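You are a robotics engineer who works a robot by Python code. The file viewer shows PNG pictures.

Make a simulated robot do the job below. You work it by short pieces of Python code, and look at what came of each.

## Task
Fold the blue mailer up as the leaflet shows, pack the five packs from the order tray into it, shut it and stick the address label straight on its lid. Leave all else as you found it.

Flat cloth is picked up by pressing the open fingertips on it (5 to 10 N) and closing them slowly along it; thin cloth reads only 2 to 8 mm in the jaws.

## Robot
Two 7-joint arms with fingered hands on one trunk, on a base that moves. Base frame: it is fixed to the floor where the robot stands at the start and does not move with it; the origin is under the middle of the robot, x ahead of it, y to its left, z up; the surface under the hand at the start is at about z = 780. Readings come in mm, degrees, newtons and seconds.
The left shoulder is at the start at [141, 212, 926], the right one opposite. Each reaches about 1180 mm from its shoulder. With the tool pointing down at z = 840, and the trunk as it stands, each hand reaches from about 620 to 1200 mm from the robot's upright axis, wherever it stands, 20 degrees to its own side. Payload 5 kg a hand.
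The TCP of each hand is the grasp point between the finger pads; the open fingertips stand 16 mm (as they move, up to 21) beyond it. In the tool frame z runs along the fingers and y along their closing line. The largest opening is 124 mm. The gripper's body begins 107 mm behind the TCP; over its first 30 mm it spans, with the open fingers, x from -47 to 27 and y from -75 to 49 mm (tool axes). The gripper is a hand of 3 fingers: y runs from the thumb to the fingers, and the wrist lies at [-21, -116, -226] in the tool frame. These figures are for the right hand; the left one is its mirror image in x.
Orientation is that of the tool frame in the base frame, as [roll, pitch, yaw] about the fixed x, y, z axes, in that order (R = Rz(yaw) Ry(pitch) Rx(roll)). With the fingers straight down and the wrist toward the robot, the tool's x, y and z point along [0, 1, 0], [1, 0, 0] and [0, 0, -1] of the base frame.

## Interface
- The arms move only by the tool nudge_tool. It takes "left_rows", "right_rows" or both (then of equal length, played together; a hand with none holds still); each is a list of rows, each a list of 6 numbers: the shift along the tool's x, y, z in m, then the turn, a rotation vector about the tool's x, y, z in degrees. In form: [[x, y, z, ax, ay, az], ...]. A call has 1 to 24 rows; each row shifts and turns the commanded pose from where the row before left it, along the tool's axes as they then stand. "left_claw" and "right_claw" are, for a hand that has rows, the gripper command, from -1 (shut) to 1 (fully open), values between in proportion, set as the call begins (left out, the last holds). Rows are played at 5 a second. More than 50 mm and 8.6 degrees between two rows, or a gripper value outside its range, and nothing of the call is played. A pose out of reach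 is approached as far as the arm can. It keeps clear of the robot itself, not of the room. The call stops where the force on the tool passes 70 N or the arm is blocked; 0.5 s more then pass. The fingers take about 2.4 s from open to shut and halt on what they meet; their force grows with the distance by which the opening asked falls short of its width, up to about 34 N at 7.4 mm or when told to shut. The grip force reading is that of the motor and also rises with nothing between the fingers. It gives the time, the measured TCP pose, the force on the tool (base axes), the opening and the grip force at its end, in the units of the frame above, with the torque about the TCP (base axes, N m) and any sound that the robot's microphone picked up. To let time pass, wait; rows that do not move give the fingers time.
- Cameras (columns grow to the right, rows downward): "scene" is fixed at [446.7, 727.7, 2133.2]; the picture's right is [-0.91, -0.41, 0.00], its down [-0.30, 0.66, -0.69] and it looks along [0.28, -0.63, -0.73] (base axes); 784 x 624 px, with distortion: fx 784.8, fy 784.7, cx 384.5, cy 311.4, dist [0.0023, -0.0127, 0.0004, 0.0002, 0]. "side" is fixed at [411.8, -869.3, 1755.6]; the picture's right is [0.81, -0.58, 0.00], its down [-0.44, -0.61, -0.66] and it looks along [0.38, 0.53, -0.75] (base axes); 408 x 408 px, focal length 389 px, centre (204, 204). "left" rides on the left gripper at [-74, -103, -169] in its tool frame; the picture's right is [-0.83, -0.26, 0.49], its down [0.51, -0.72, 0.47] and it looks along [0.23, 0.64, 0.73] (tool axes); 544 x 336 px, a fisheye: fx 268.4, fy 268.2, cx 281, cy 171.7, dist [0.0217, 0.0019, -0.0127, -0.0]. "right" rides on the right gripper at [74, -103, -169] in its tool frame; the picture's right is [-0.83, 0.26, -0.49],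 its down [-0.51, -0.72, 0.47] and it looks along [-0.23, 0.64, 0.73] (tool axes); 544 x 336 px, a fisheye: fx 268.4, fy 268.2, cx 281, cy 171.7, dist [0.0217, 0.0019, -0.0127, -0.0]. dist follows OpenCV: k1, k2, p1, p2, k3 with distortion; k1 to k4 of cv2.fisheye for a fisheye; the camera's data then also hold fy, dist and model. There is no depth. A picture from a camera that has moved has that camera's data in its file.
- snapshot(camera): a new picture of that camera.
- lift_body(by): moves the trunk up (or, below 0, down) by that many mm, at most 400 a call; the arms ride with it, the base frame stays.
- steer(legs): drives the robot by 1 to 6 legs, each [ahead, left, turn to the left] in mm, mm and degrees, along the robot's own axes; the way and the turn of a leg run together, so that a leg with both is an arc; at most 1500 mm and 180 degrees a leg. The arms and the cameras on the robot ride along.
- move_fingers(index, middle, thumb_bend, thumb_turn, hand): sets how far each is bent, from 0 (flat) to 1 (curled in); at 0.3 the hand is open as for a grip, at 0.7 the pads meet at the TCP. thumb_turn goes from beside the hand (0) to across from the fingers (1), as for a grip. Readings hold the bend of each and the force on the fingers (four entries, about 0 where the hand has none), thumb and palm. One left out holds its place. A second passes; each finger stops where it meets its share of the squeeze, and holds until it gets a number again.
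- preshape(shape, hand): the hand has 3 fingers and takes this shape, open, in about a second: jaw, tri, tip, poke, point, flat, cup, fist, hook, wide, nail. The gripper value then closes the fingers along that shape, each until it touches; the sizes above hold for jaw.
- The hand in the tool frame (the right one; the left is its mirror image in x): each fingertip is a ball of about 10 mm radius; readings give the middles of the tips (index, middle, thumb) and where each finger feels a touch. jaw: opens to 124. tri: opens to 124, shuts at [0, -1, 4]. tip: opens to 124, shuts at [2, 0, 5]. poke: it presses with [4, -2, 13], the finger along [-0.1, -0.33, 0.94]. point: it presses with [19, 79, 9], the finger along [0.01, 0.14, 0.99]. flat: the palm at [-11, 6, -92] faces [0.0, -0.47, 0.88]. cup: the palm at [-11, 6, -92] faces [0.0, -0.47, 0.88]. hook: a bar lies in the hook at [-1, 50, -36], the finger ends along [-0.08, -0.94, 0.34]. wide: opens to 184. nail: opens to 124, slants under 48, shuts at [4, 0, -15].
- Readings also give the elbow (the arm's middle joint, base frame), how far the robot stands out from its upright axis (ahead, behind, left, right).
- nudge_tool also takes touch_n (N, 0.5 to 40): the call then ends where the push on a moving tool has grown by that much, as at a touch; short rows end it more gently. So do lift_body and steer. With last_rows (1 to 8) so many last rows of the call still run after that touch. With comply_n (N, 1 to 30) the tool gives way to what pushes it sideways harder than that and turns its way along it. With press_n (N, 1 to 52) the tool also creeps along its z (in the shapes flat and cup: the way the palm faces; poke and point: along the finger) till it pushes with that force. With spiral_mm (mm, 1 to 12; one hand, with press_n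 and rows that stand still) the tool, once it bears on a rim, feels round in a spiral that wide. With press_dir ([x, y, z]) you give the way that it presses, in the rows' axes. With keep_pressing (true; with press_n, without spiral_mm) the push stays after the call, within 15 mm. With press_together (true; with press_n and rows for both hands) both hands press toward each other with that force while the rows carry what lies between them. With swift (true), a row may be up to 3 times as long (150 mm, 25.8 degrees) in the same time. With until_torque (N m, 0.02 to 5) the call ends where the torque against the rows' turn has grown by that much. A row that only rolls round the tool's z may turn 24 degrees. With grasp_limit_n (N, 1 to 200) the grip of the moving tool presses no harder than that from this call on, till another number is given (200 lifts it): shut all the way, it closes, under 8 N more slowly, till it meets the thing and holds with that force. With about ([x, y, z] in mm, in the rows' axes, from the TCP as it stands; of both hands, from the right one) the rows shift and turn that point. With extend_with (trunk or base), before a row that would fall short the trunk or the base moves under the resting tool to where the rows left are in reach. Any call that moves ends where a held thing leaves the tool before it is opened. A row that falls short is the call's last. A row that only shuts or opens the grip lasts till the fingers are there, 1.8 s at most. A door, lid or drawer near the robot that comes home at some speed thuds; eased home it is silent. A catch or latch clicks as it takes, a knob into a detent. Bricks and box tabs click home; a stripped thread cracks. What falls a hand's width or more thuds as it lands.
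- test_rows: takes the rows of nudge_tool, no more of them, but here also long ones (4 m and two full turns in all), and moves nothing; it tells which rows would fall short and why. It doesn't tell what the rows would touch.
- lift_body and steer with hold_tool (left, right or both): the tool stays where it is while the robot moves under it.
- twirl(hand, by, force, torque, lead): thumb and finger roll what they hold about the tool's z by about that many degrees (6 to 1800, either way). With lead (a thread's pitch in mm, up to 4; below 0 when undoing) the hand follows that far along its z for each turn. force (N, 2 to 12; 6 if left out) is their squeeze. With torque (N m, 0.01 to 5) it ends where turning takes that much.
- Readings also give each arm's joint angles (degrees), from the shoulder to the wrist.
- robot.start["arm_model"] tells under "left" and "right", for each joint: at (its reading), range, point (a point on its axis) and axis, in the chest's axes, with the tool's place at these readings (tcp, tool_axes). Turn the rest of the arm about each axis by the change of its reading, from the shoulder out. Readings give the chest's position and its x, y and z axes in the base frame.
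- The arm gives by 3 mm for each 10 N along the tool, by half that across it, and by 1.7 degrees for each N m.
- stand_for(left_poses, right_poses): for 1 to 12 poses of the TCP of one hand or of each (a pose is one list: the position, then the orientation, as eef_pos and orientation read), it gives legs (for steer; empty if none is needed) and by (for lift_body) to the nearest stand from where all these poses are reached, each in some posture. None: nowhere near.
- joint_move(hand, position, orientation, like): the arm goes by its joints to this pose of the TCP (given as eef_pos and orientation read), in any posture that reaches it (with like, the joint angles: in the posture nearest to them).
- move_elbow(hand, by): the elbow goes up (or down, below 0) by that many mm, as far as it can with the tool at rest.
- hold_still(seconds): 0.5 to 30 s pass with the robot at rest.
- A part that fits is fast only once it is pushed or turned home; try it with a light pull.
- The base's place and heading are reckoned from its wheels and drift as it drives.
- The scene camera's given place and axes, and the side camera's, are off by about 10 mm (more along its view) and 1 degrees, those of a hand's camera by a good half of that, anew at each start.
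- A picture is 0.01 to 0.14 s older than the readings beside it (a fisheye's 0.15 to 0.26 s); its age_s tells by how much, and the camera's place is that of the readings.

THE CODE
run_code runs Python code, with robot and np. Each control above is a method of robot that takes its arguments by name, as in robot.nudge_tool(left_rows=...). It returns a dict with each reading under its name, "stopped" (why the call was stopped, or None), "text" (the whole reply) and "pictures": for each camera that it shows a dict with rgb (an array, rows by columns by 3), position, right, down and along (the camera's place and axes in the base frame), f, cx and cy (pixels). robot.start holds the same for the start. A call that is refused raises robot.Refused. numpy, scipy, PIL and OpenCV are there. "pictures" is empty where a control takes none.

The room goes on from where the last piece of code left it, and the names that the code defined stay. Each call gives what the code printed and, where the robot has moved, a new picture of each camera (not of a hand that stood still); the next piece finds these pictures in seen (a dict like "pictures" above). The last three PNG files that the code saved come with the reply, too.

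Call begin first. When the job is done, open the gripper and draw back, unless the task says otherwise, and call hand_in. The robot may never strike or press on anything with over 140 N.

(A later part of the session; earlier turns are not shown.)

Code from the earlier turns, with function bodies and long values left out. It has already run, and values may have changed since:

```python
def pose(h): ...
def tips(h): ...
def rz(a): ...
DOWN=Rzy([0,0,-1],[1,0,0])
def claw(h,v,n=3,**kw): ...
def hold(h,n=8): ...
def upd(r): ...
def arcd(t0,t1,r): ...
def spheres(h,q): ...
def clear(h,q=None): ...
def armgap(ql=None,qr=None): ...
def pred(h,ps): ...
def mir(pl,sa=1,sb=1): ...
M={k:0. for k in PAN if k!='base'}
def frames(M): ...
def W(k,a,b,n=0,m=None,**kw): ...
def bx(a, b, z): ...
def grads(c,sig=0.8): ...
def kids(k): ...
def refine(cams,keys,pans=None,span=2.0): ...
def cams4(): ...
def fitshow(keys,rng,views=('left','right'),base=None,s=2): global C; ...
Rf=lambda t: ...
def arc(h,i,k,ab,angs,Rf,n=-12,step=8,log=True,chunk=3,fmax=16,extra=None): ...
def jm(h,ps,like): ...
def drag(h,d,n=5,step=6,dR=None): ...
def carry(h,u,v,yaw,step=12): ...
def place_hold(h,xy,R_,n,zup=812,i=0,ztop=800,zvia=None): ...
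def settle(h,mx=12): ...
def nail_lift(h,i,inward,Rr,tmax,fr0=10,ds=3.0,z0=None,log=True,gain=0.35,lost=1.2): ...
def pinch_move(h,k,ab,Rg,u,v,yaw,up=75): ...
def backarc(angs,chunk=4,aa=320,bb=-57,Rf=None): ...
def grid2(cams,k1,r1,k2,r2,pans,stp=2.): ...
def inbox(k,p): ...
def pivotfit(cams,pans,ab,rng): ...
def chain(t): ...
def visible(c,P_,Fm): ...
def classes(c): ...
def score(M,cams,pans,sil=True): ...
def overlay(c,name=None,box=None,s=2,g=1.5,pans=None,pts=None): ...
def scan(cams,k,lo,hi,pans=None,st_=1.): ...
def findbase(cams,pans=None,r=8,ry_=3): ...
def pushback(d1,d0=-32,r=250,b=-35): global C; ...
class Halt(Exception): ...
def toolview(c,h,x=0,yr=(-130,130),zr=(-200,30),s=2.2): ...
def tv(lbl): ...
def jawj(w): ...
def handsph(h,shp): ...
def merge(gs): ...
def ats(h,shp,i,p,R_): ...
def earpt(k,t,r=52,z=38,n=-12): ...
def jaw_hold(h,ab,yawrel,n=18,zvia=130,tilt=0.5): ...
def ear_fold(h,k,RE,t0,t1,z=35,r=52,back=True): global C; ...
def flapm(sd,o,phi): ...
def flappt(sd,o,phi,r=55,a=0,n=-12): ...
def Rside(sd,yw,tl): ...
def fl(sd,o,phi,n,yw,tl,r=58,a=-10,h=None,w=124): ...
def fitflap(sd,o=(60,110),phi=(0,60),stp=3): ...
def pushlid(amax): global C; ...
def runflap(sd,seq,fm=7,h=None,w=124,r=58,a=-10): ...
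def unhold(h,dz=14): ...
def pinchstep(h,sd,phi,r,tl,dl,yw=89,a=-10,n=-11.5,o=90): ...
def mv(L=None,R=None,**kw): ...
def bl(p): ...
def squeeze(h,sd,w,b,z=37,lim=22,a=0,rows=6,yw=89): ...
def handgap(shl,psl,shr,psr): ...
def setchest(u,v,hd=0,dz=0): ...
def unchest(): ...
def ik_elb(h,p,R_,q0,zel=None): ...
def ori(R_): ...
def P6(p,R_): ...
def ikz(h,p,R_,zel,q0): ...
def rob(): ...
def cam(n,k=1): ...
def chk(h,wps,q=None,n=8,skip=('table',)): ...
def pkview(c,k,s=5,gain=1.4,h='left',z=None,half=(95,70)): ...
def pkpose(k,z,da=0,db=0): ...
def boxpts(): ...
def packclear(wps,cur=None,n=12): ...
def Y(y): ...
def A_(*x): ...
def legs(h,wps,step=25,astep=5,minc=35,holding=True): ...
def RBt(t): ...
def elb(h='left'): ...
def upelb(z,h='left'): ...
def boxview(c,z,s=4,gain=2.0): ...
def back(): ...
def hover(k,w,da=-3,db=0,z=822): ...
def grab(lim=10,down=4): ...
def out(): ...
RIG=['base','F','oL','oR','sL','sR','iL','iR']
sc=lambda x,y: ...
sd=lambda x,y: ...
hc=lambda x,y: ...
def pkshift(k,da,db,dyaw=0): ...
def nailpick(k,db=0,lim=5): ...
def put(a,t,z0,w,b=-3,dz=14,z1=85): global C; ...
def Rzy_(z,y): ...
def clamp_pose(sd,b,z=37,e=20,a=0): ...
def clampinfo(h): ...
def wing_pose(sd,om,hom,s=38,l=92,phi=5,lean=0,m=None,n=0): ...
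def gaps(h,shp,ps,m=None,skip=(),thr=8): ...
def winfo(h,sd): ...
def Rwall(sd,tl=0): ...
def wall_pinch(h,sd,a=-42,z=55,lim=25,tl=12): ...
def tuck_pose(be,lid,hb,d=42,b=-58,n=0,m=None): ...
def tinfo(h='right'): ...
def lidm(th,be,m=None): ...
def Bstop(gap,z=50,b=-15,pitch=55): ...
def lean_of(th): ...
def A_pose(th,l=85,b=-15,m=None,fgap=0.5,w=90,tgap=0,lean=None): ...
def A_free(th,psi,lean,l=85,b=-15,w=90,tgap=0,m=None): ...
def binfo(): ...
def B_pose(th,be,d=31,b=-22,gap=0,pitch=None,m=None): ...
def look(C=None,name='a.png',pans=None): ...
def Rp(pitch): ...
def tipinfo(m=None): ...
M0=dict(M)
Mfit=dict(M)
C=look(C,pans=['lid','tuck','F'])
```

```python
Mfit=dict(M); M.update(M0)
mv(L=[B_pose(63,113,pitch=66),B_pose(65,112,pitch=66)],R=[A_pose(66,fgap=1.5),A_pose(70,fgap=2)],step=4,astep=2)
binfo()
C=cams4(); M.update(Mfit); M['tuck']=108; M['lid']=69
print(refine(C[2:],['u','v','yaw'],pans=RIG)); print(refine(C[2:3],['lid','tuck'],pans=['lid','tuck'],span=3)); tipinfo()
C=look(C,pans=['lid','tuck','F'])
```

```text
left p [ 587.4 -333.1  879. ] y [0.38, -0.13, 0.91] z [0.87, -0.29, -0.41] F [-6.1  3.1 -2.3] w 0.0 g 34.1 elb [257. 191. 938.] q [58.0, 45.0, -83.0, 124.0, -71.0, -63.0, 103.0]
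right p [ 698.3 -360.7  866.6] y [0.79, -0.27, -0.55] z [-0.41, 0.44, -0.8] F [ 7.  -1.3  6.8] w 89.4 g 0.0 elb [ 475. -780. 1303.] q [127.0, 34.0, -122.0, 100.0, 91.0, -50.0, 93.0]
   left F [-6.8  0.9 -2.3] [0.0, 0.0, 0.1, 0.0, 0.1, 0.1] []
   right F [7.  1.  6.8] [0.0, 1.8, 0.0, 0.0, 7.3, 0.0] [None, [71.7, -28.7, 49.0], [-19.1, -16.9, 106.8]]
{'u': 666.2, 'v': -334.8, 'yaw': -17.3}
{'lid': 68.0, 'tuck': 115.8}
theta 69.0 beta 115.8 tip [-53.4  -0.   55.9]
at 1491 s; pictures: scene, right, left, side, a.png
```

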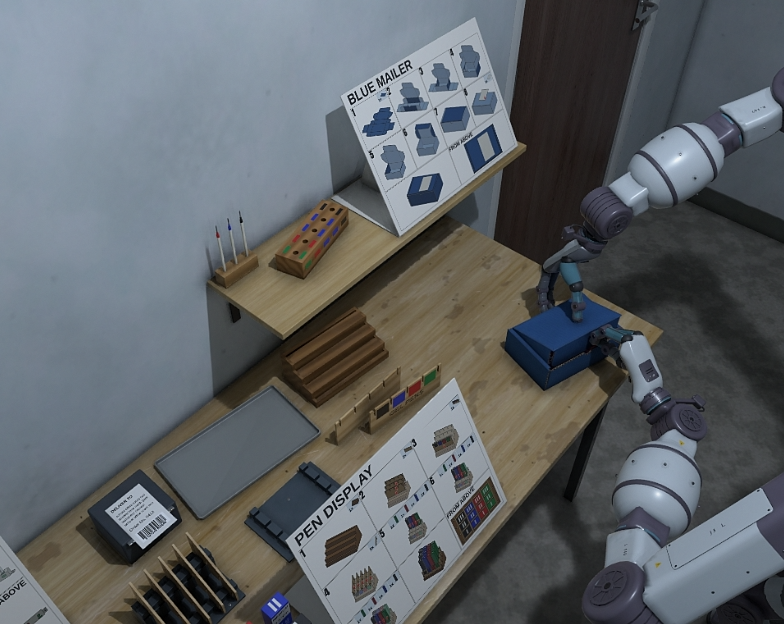

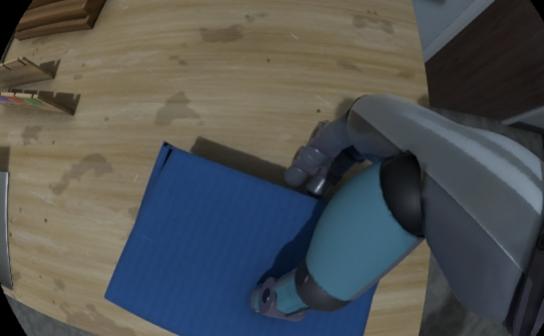

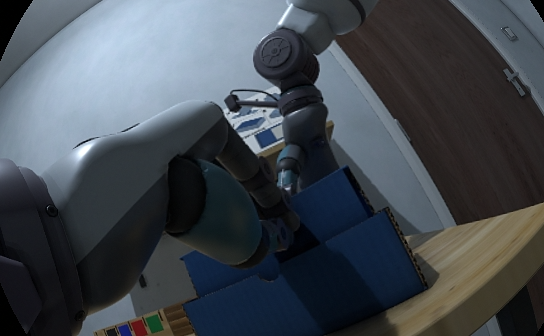

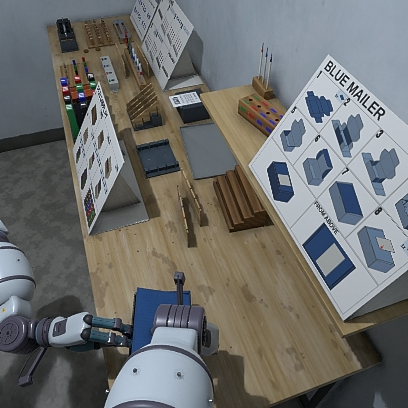

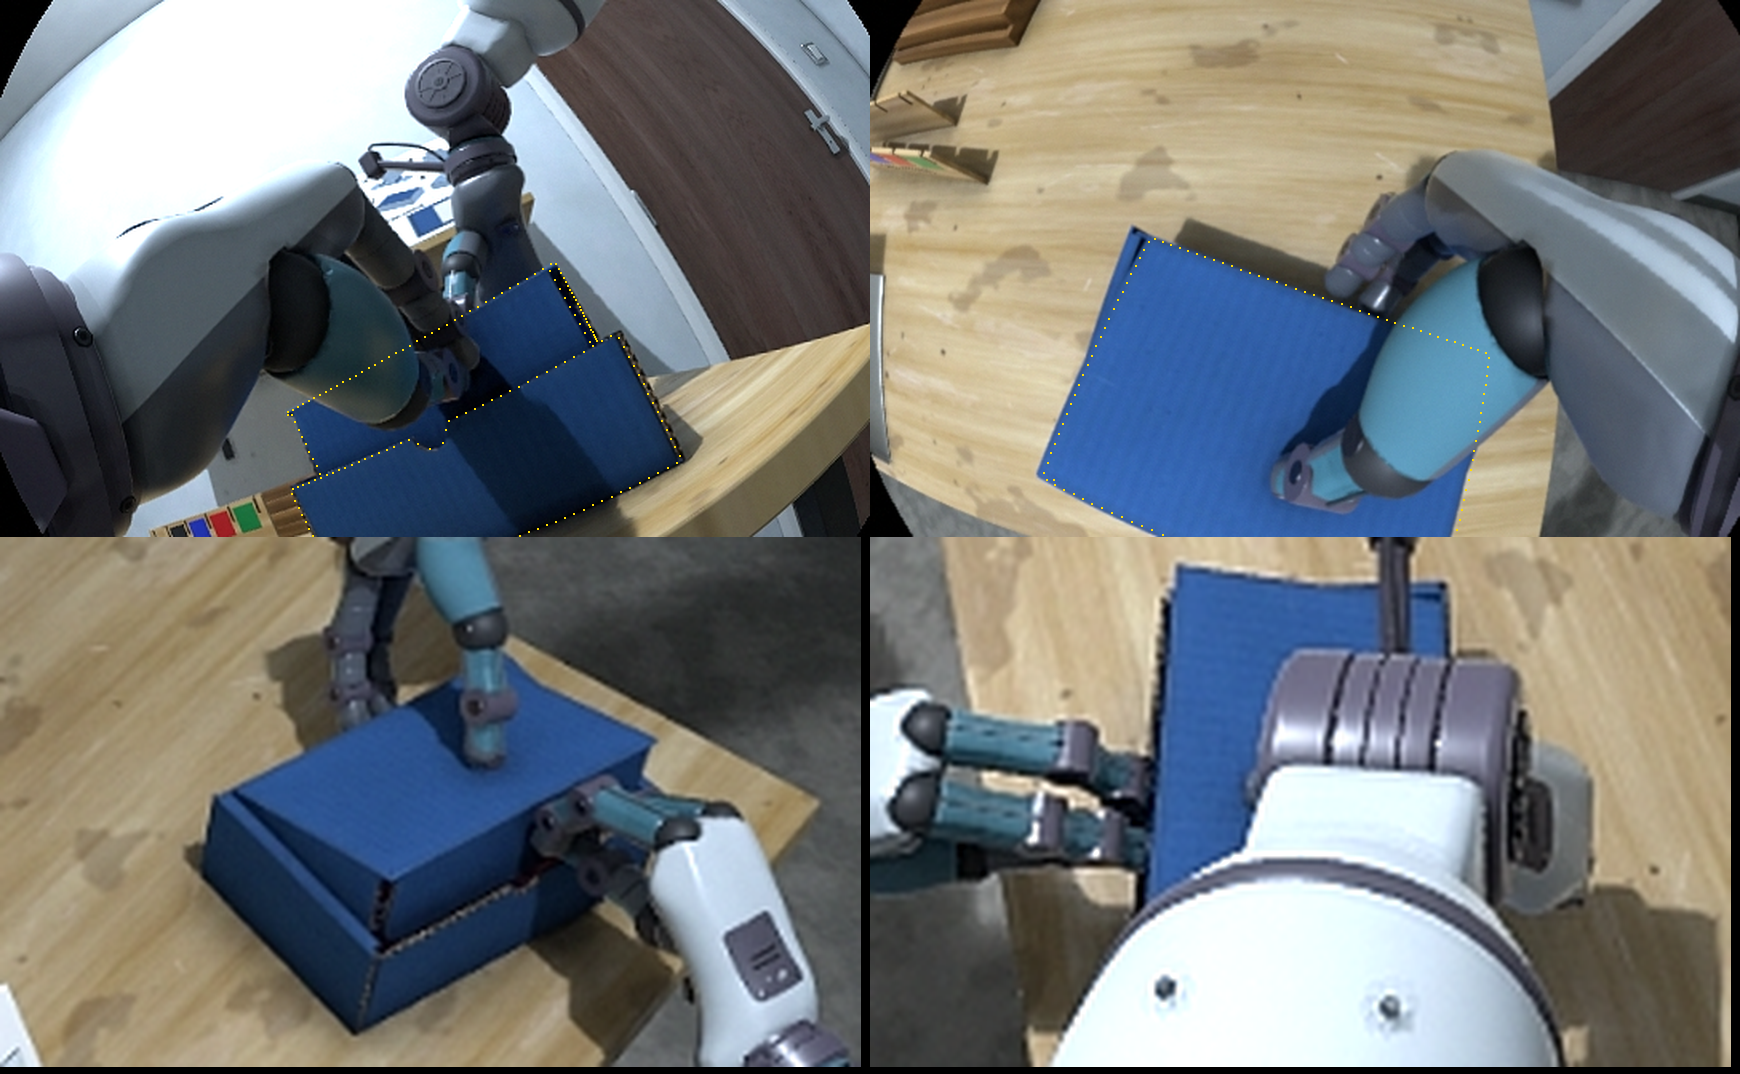

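```python
M.update(u=665.5,v=-333.8,yaw=-18.0); Rb=rz(M['yaw'])
p,R_=pose('left')
mv(L=[p+Rb@A_(-12,0,1),p+Rb@A_(-50,0,2)],step=5)
binfo()
C=cams4(); M['tuck']=105; M['lid']=69
print(refine(C[2:],['u','v','yaw'],pans=RIG)); print(refine(C[2:3],['lid','tuck'],pans=['lid','tuck'],span=3)); tipinfo()
C=look(C,pans=['lid','tuck','F'])
```

```text
left p [ 541.8 -318.5  881.4] y [0.38, -0.13, 0.91] z [0.87, -0.29, -0.4] F [ 0.5  0.6 -0.3] w 0.0 g 34.0 elb [226. 214. 940.] q [56.0, 48.0, -85.0, 129.0, -75.0, -66.0, 103.0]
   left F [ 0.3  0.7 -0.3] [0.0, 0.1, 0.0, 0.1, 0.0, 0.1] []
   right F [-0.1  0.5  0.7] [0.0, 0.0, 0.0, 0.0, 0.0, 0.0] []
{'u': 666.3, 'v': -331.6, 'yaw': -18.9}
{'lid': 73.4, 'tuck': 100.6}
theta 74.4 beta 100.6 tip [-68.4  -0.   44.1]
at 1493 s; pictures: scene, right, left, side, a.png
```

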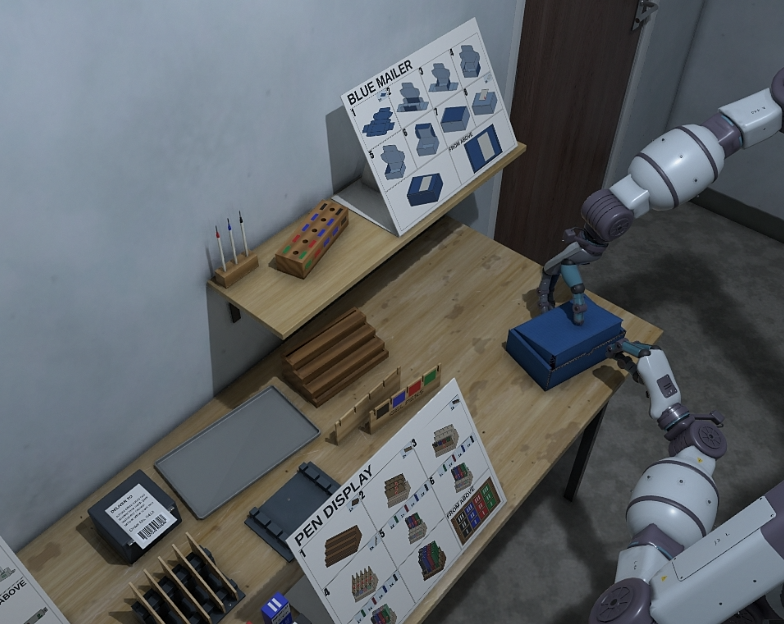

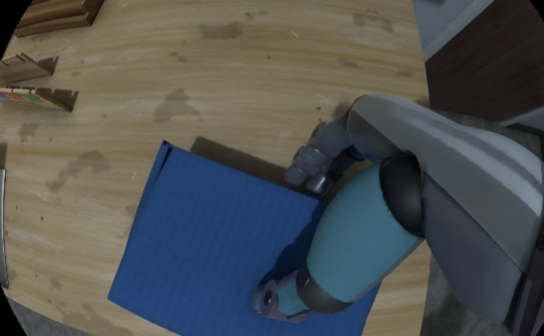

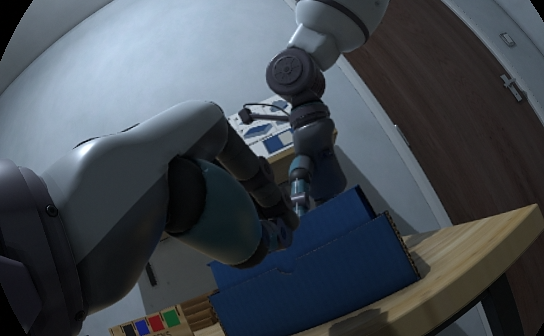

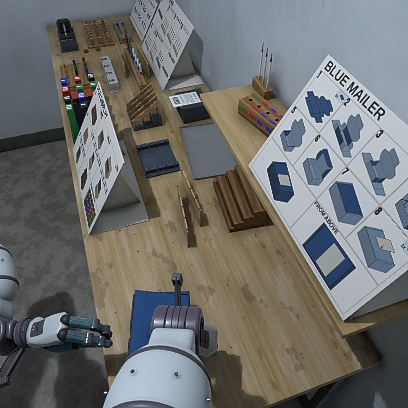

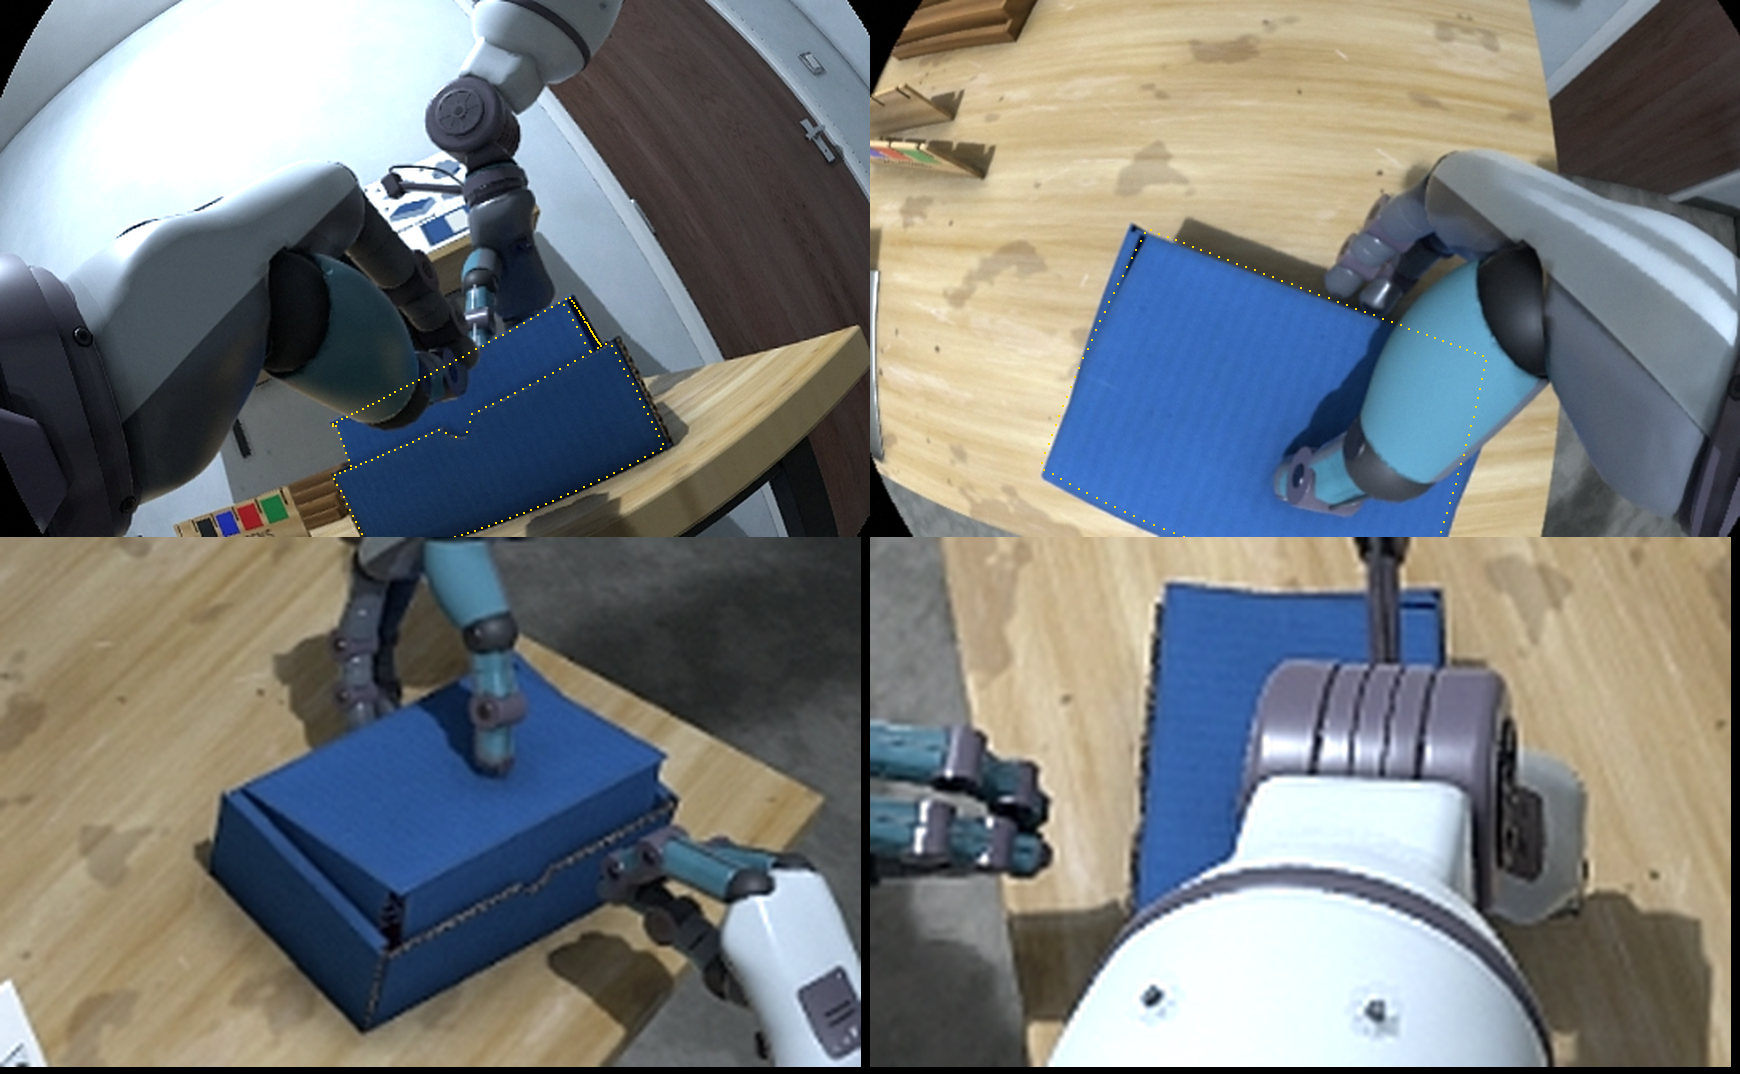

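```python
p,R_=pose('left'); pr,Rr=pose('right')
mv(L=[p+Rb@A_(-60,0,-8)],R=[pr+Rb@A_(6,0,75)],step=15)
g=(bx(-38,-3,135),Rb@DOWN)
for yw in (0,20,40):
    print(yw); chk('right',[(g[0],rz(M['yaw']+yw)@DOWN),(bx(-38,-3,85),rz(M['yaw']+yw)@DOWN)])
print(handgap(0,pose('left'),0,(bx(-38,-3,85),Rb@DOWN)))
C=look(pans=['lid','tuck','F'])
```

```text
left p [ 483.9 -300.5  873.5] y [0.38, -0.13, 0.91] z [0.87, -0.29, -0.4] F [0.5 0.2 0.2] w 0.0 g 34.5 elb [194. 234. 948.] q [51.0, 51.0, -88.0, 132.0, -81.0, -69.0, 104.0]
right p [ 702.2 -361.9  936.8] y [0.8, -0.27, -0.54] z [-0.4, 0.43, -0.81] F [-0.1  0.2 -0.8] w 88.3 g 0.1 elb [ 466. -794. 1336.] q [132.0, 35.0, -120.0, 101.0, 96.0, -54.0, 92.0]
0
[629.0, -322.0, 915.0] q [140, 18, -129, 120, 60, -72, 130] elb [499.0, -660.0, 1406.0] e0 {}
[629.0, -322.0, 865.0] q [135, 16, -131, 119, 55, -72, 133] elb [513.0, -648.0, 1371.0] e0 {}
20
[629.0, -322.0, 915.0] q [138, 24, -128, 123, 50, -63, 113] elb [488.0, -712.0, 1389.0] e0 {}
[629.0, -322.0, 865.0] q [134, 23, -130, 121, 45, -63, 116] elb [502.0, -703.0, 1353.0] e0 {}
40
[629.0, -322.0, 915.0] q [136, 31, -126, 123, 46, -52, 92] elb [473.0, -761.0, 1366.0] e0 {}
[629.0, -322.0, 865.0] q [131, 30, -128, 121, 40, -52, 95] elb [485.0, -755.0, 1328.0] e0 {}
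(90, 'm1', 'wrist')
at 1495 s; pictures: scene, right, left, side, a.png
```

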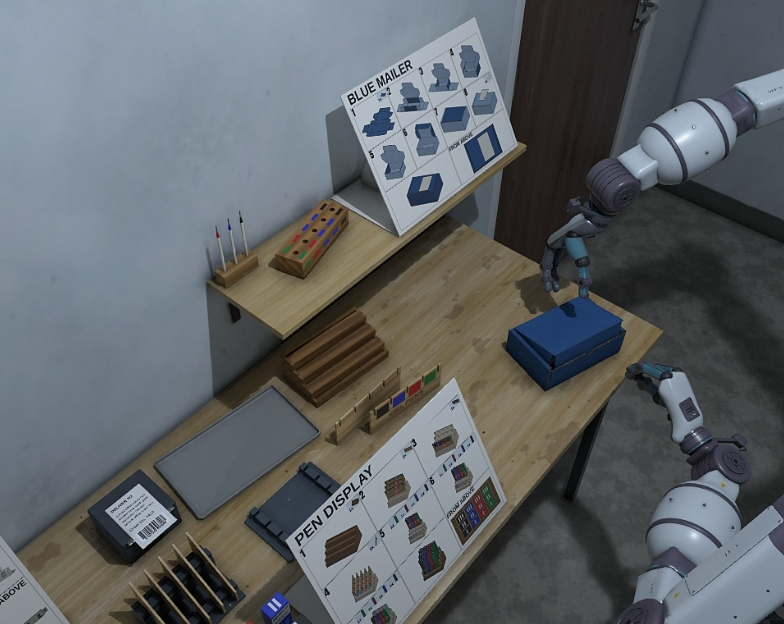

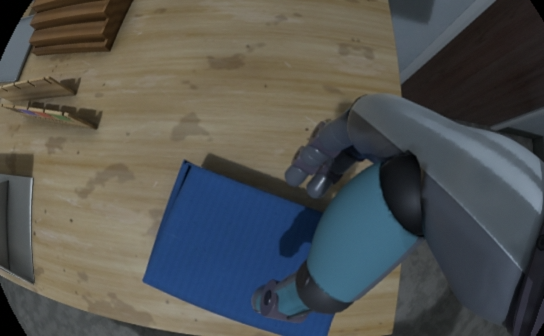

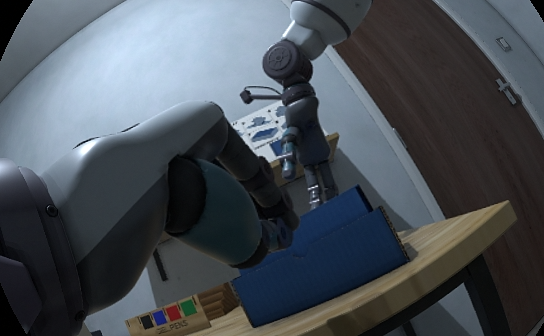

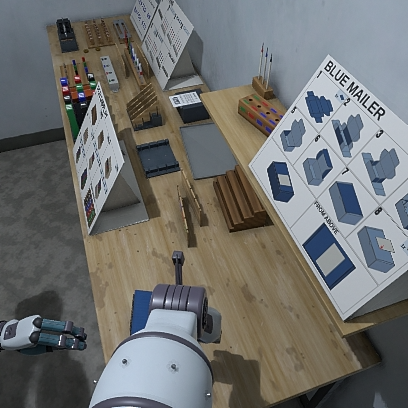

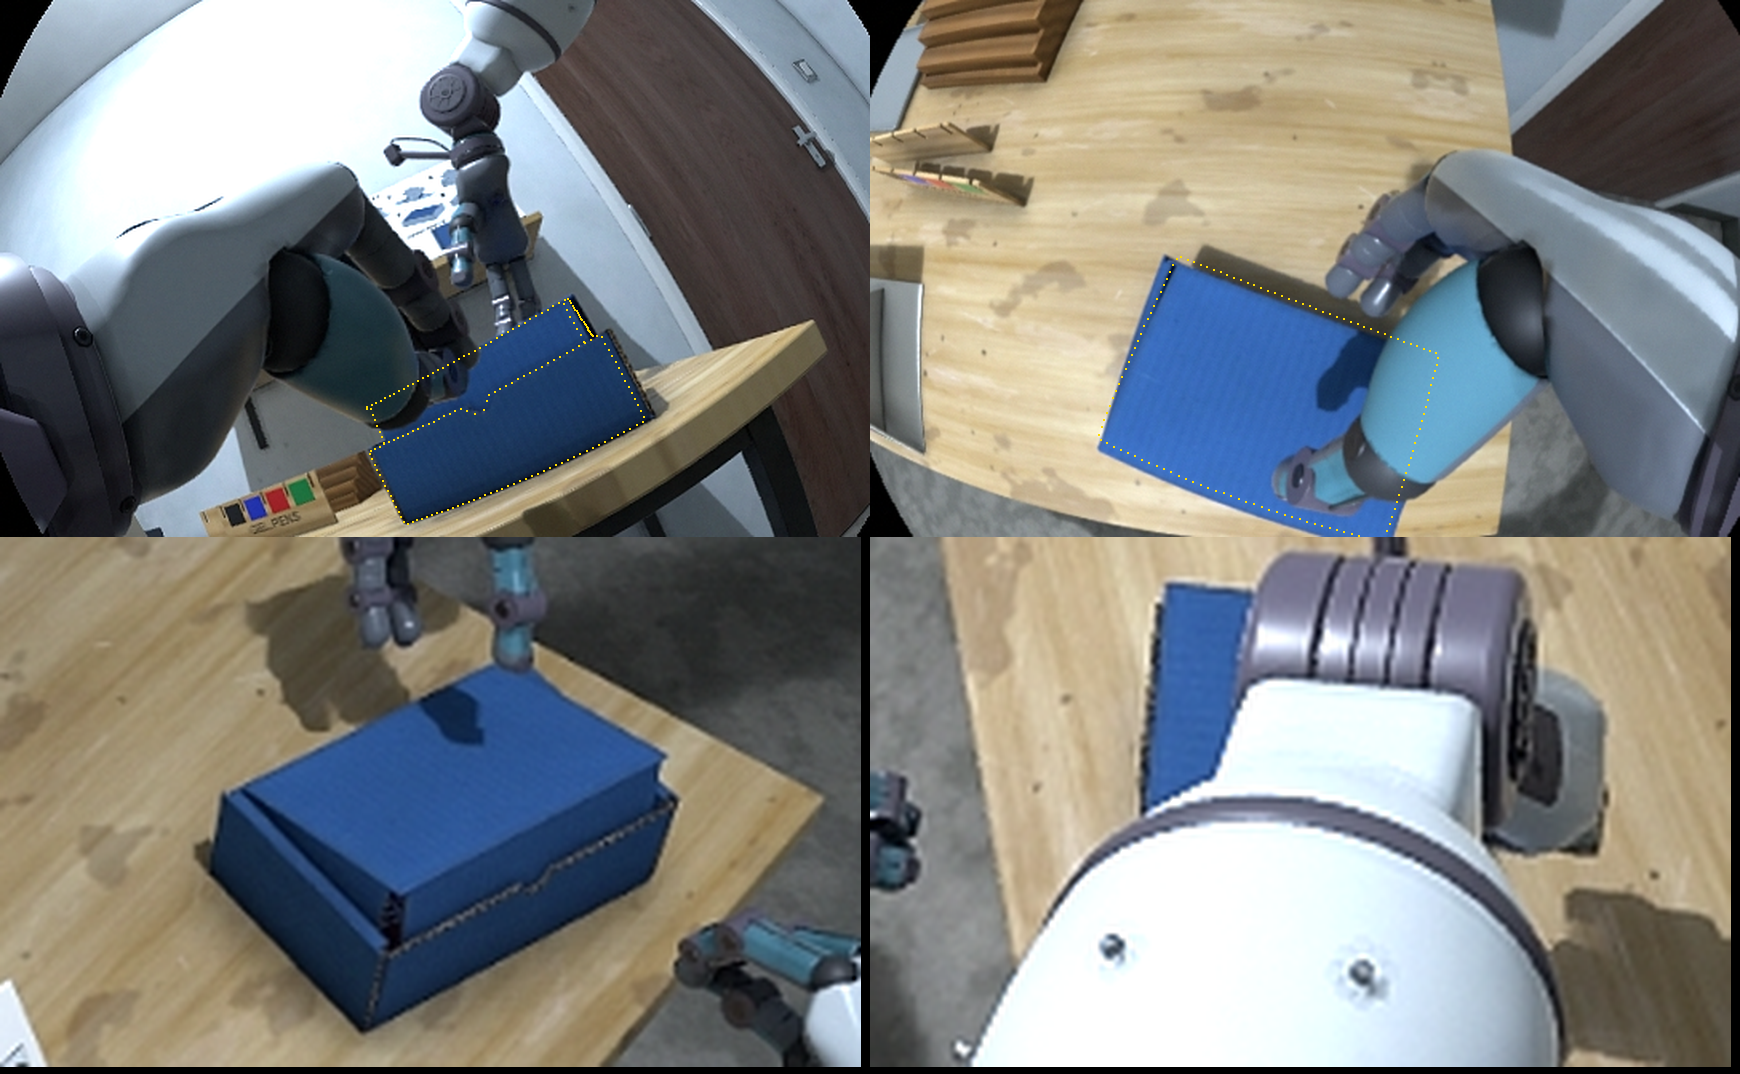

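```python
M.update(u=664.0,v=-332.5,yaw=-18.6); Rb=rz(M['yaw'])
Rpz=rz(M['yaw']+35)@DOWN
mv(R=[(bx(-10,-5,165),Rpz)],right_claw=-1,grasp_limit_n=200,step=15,astep=5)
claw('right',-1,6)
mv(R=[(bx(-43,0,135),Rpz)],step=15)
print([bl(t) for t in tips('right')]); binfo()
r=mv(R=[(bx(-47,0,84),Rpz)],step=4,touch_n=6); print(r['stopped'])
print([bl(t) for t in tips('right')]); binfo()
M['lid']=88;M['tuck']=90
C=look(pans=['lid','F'])
```

```text
right p [ 653.2 -335.2  944.4] y [0.96, 0.29, -0.0] z [-0.0, -0.0, -1.0] F [-0.5  0.4  1. ] w 13.7 g 0.0 elb [ 462. -766. 1387.] q [139.0, 31.0, -126.0, 121.0, 52.0, -53.0, 91.0]
right p [ 623.5 -318.6  917.2] y [0.96, 0.29, -0.0] z [-0.0, -0.0, -1.0] F [0.3 0.2 0.3] w 0.0 g 34.0 elb [ 479. -754. 1366.] q [136.0, 30.0, -125.0, 124.0, 46.0, -56.0, 97.0]
[array([-44.1,  10.3, 132. ]), array([-33.3, -12.2, 134.8]), array([-45.8,  -2.5, 134.8])]
   left F [-0.4  0.1  0.1] [0.0, 0.0, 0.0, 0.0, 0.1, 0.0] []
   right F [0.2 0.3 0.3] [0.1, 0.0, 0.0, 0.0, 0.1, 0.0] []
  >> ["stopped in row 14 (right hand): the force on the tool changed by as much as was asked; the commanded pose now lies on the row's line, as far along as the tool got"]
right p [ 617.9 -316.3  866.8] y [0.96, 0.28, 0.0] z [0.0, 0.0, -1.0] F [0.  0.3 0.8] w 0.0 g 34.1 elb [ 489. -749. 1324.] q [130.0, 28.0, -126.0, 122.0, 40.0, -57.0, 100.0]
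STOPPED stopped in row 14 (right hand): the force on the tool changed by as much as was asked; the commanded pose now lies on the row's line, as far along as the tool got
stopped in row 14 (right hand): the force on the tool changed by as much as was asked; the commanded pose now lies on the row's line, as far along as the tool got
[array([-48.8,  10.6,  81.5]), array([-38.7, -12.1,  84.6]), array([-50.2,  -3.2,  85.9])]
   left F [-0.2 -0.4  0.3] [0.0, 0.0, 0.1, 0.0, 0.0, 0.0] []
   right F [-0.1  0.3  0.8] [0.0, 0.0, 0.0, 0.1, 0.1, 0.0] []
at 1504 s; pictures: scene, right, side, a.png
```

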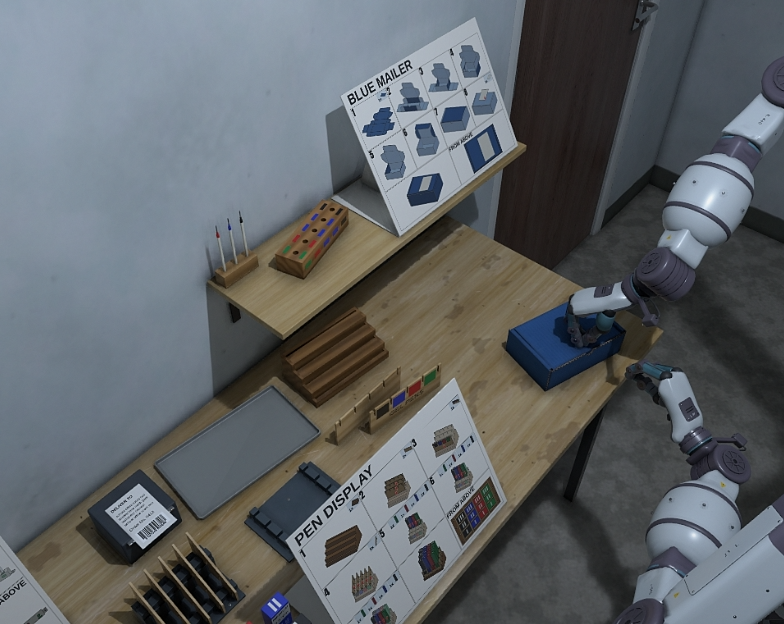

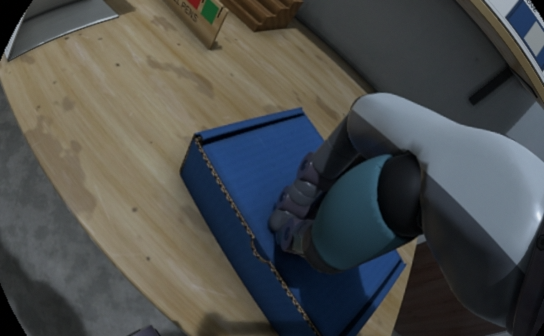

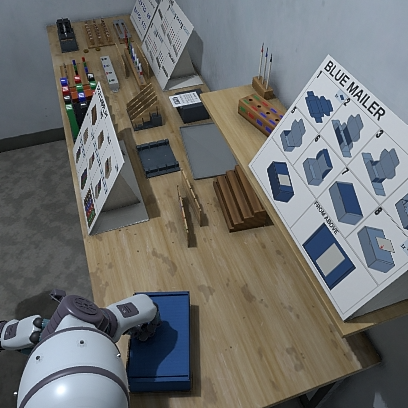

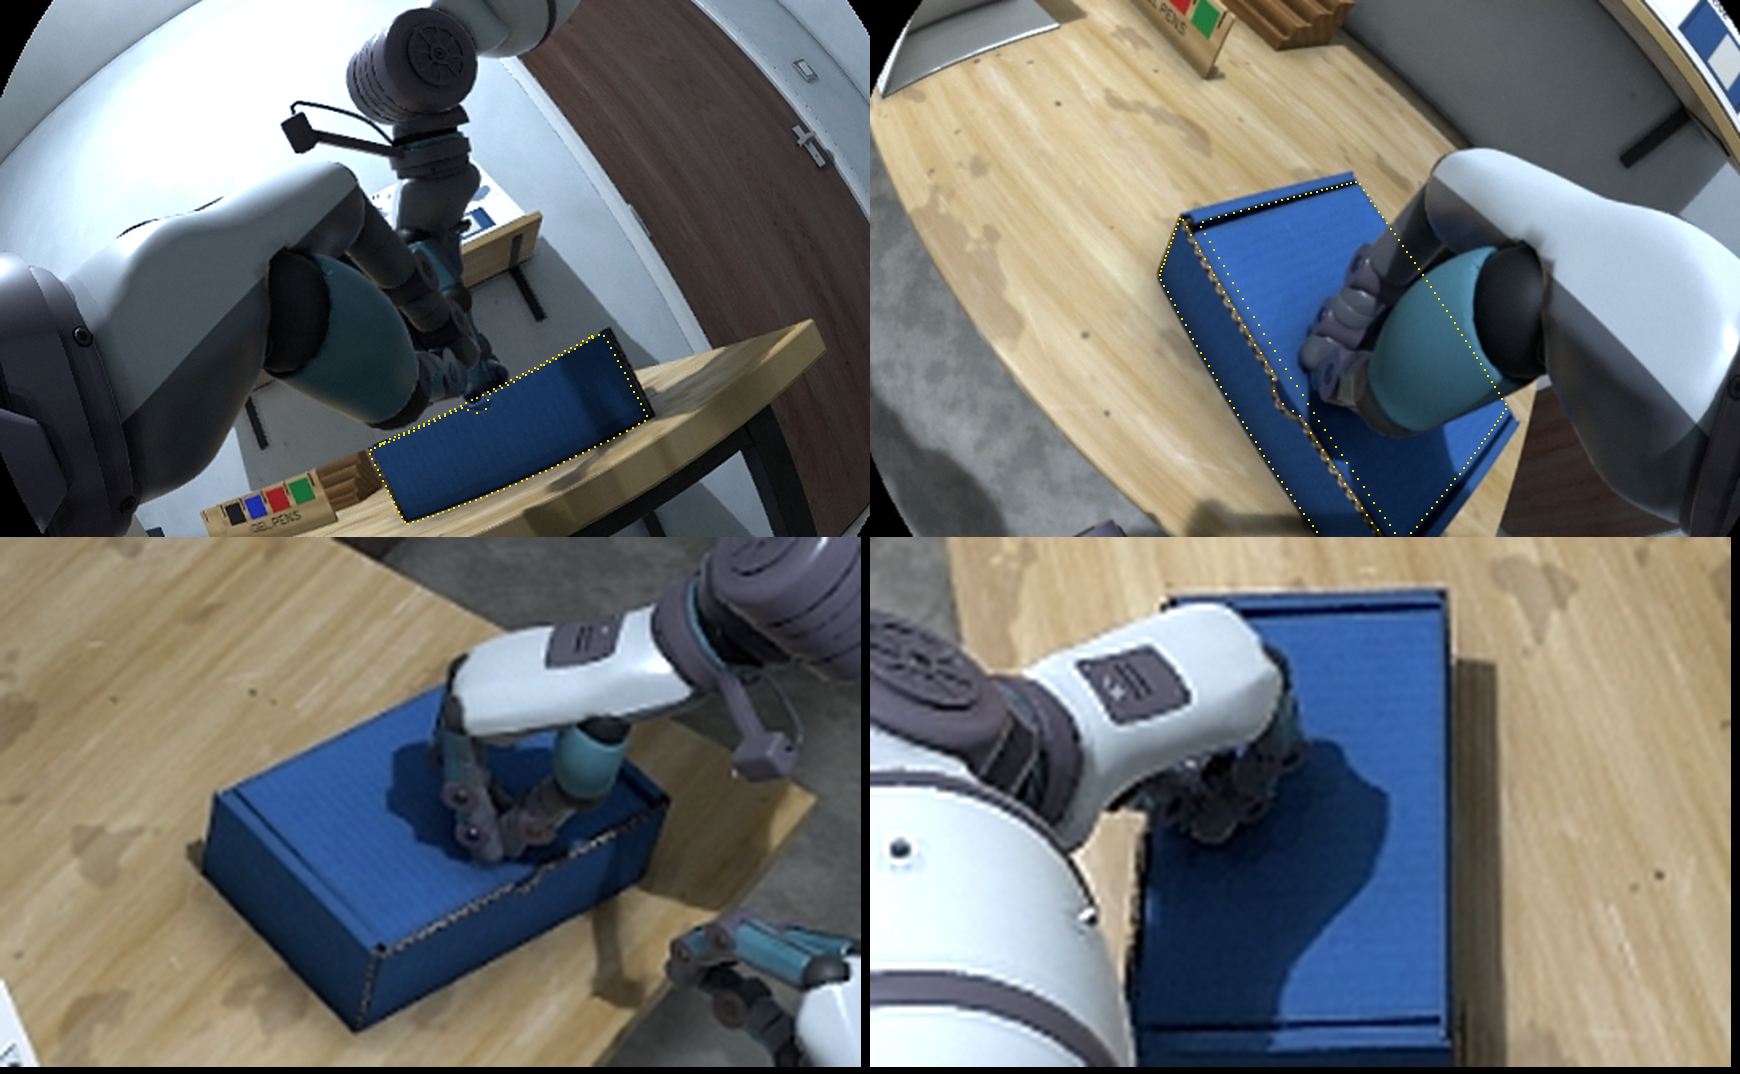

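```python
r=hold('right',8); binfo(); print([bl(t) for t in tips('right')])
r=upd(robot.hold_still(seconds=3)); binfo(); print([bl(t) for t in tips('right')])
p,R_=pose('right')
mv(R=[p+A_(0,0,15),p+A_(0,0,70)],step=8)
upd(robot.hold_still(seconds=2))
C=cams4(); M['lid']=89
print(refine(C[2:],['u','v','yaw'],pans=RIG)); print(refine(C[2:],['lid'],pans=['lid'],span=1))
C=look(C,pans=[])
```

```text
left F [0.2 0.  0.3] [0.1, 0.0, 0.0, 0.1, 0.1, 0.1] []
   right F [ 0.8 -1.   6.2] [0.0, 0.1, 0.0, 0.0, 0.1, 0.0] []
[array([-49. ,   9.7,  81.4]), array([-38.5, -11.8,  84.1]), array([-50. ,  -3. ,  85.5])]
   left F [ 0.   0.6 -0.5] [0.0, 0.0, 0.0, 0.0, 0.0, 0.0] []
   right F [-0.8 -1.6  7.9] [0.1, 0.0, 0.1, 0.0, 0.0, 0.0] []
[array([-49. ,   9.8,  81.4]), array([-38.4, -11.8,  84.1]), array([-49.9,  -2.9,  85.5])]
right p [ 617.7 -317.9  932.2] y [0.96, 0.28, -0.0] z [-0.0, -0.0, -1.0] F [-0.1  0.2 -0.2] w 0.0 g 34.3 elb [ 475. -755. 1374.] q [138.0, 30.0, -124.0, 125.0, 49.0, -58.0, 96.0]
{'u': 664.0, 'v': -334.2, 'yaw': -18.8}
{'lid': 91.3}
at 1513 s; pictures: scene, right, side, a.png
```

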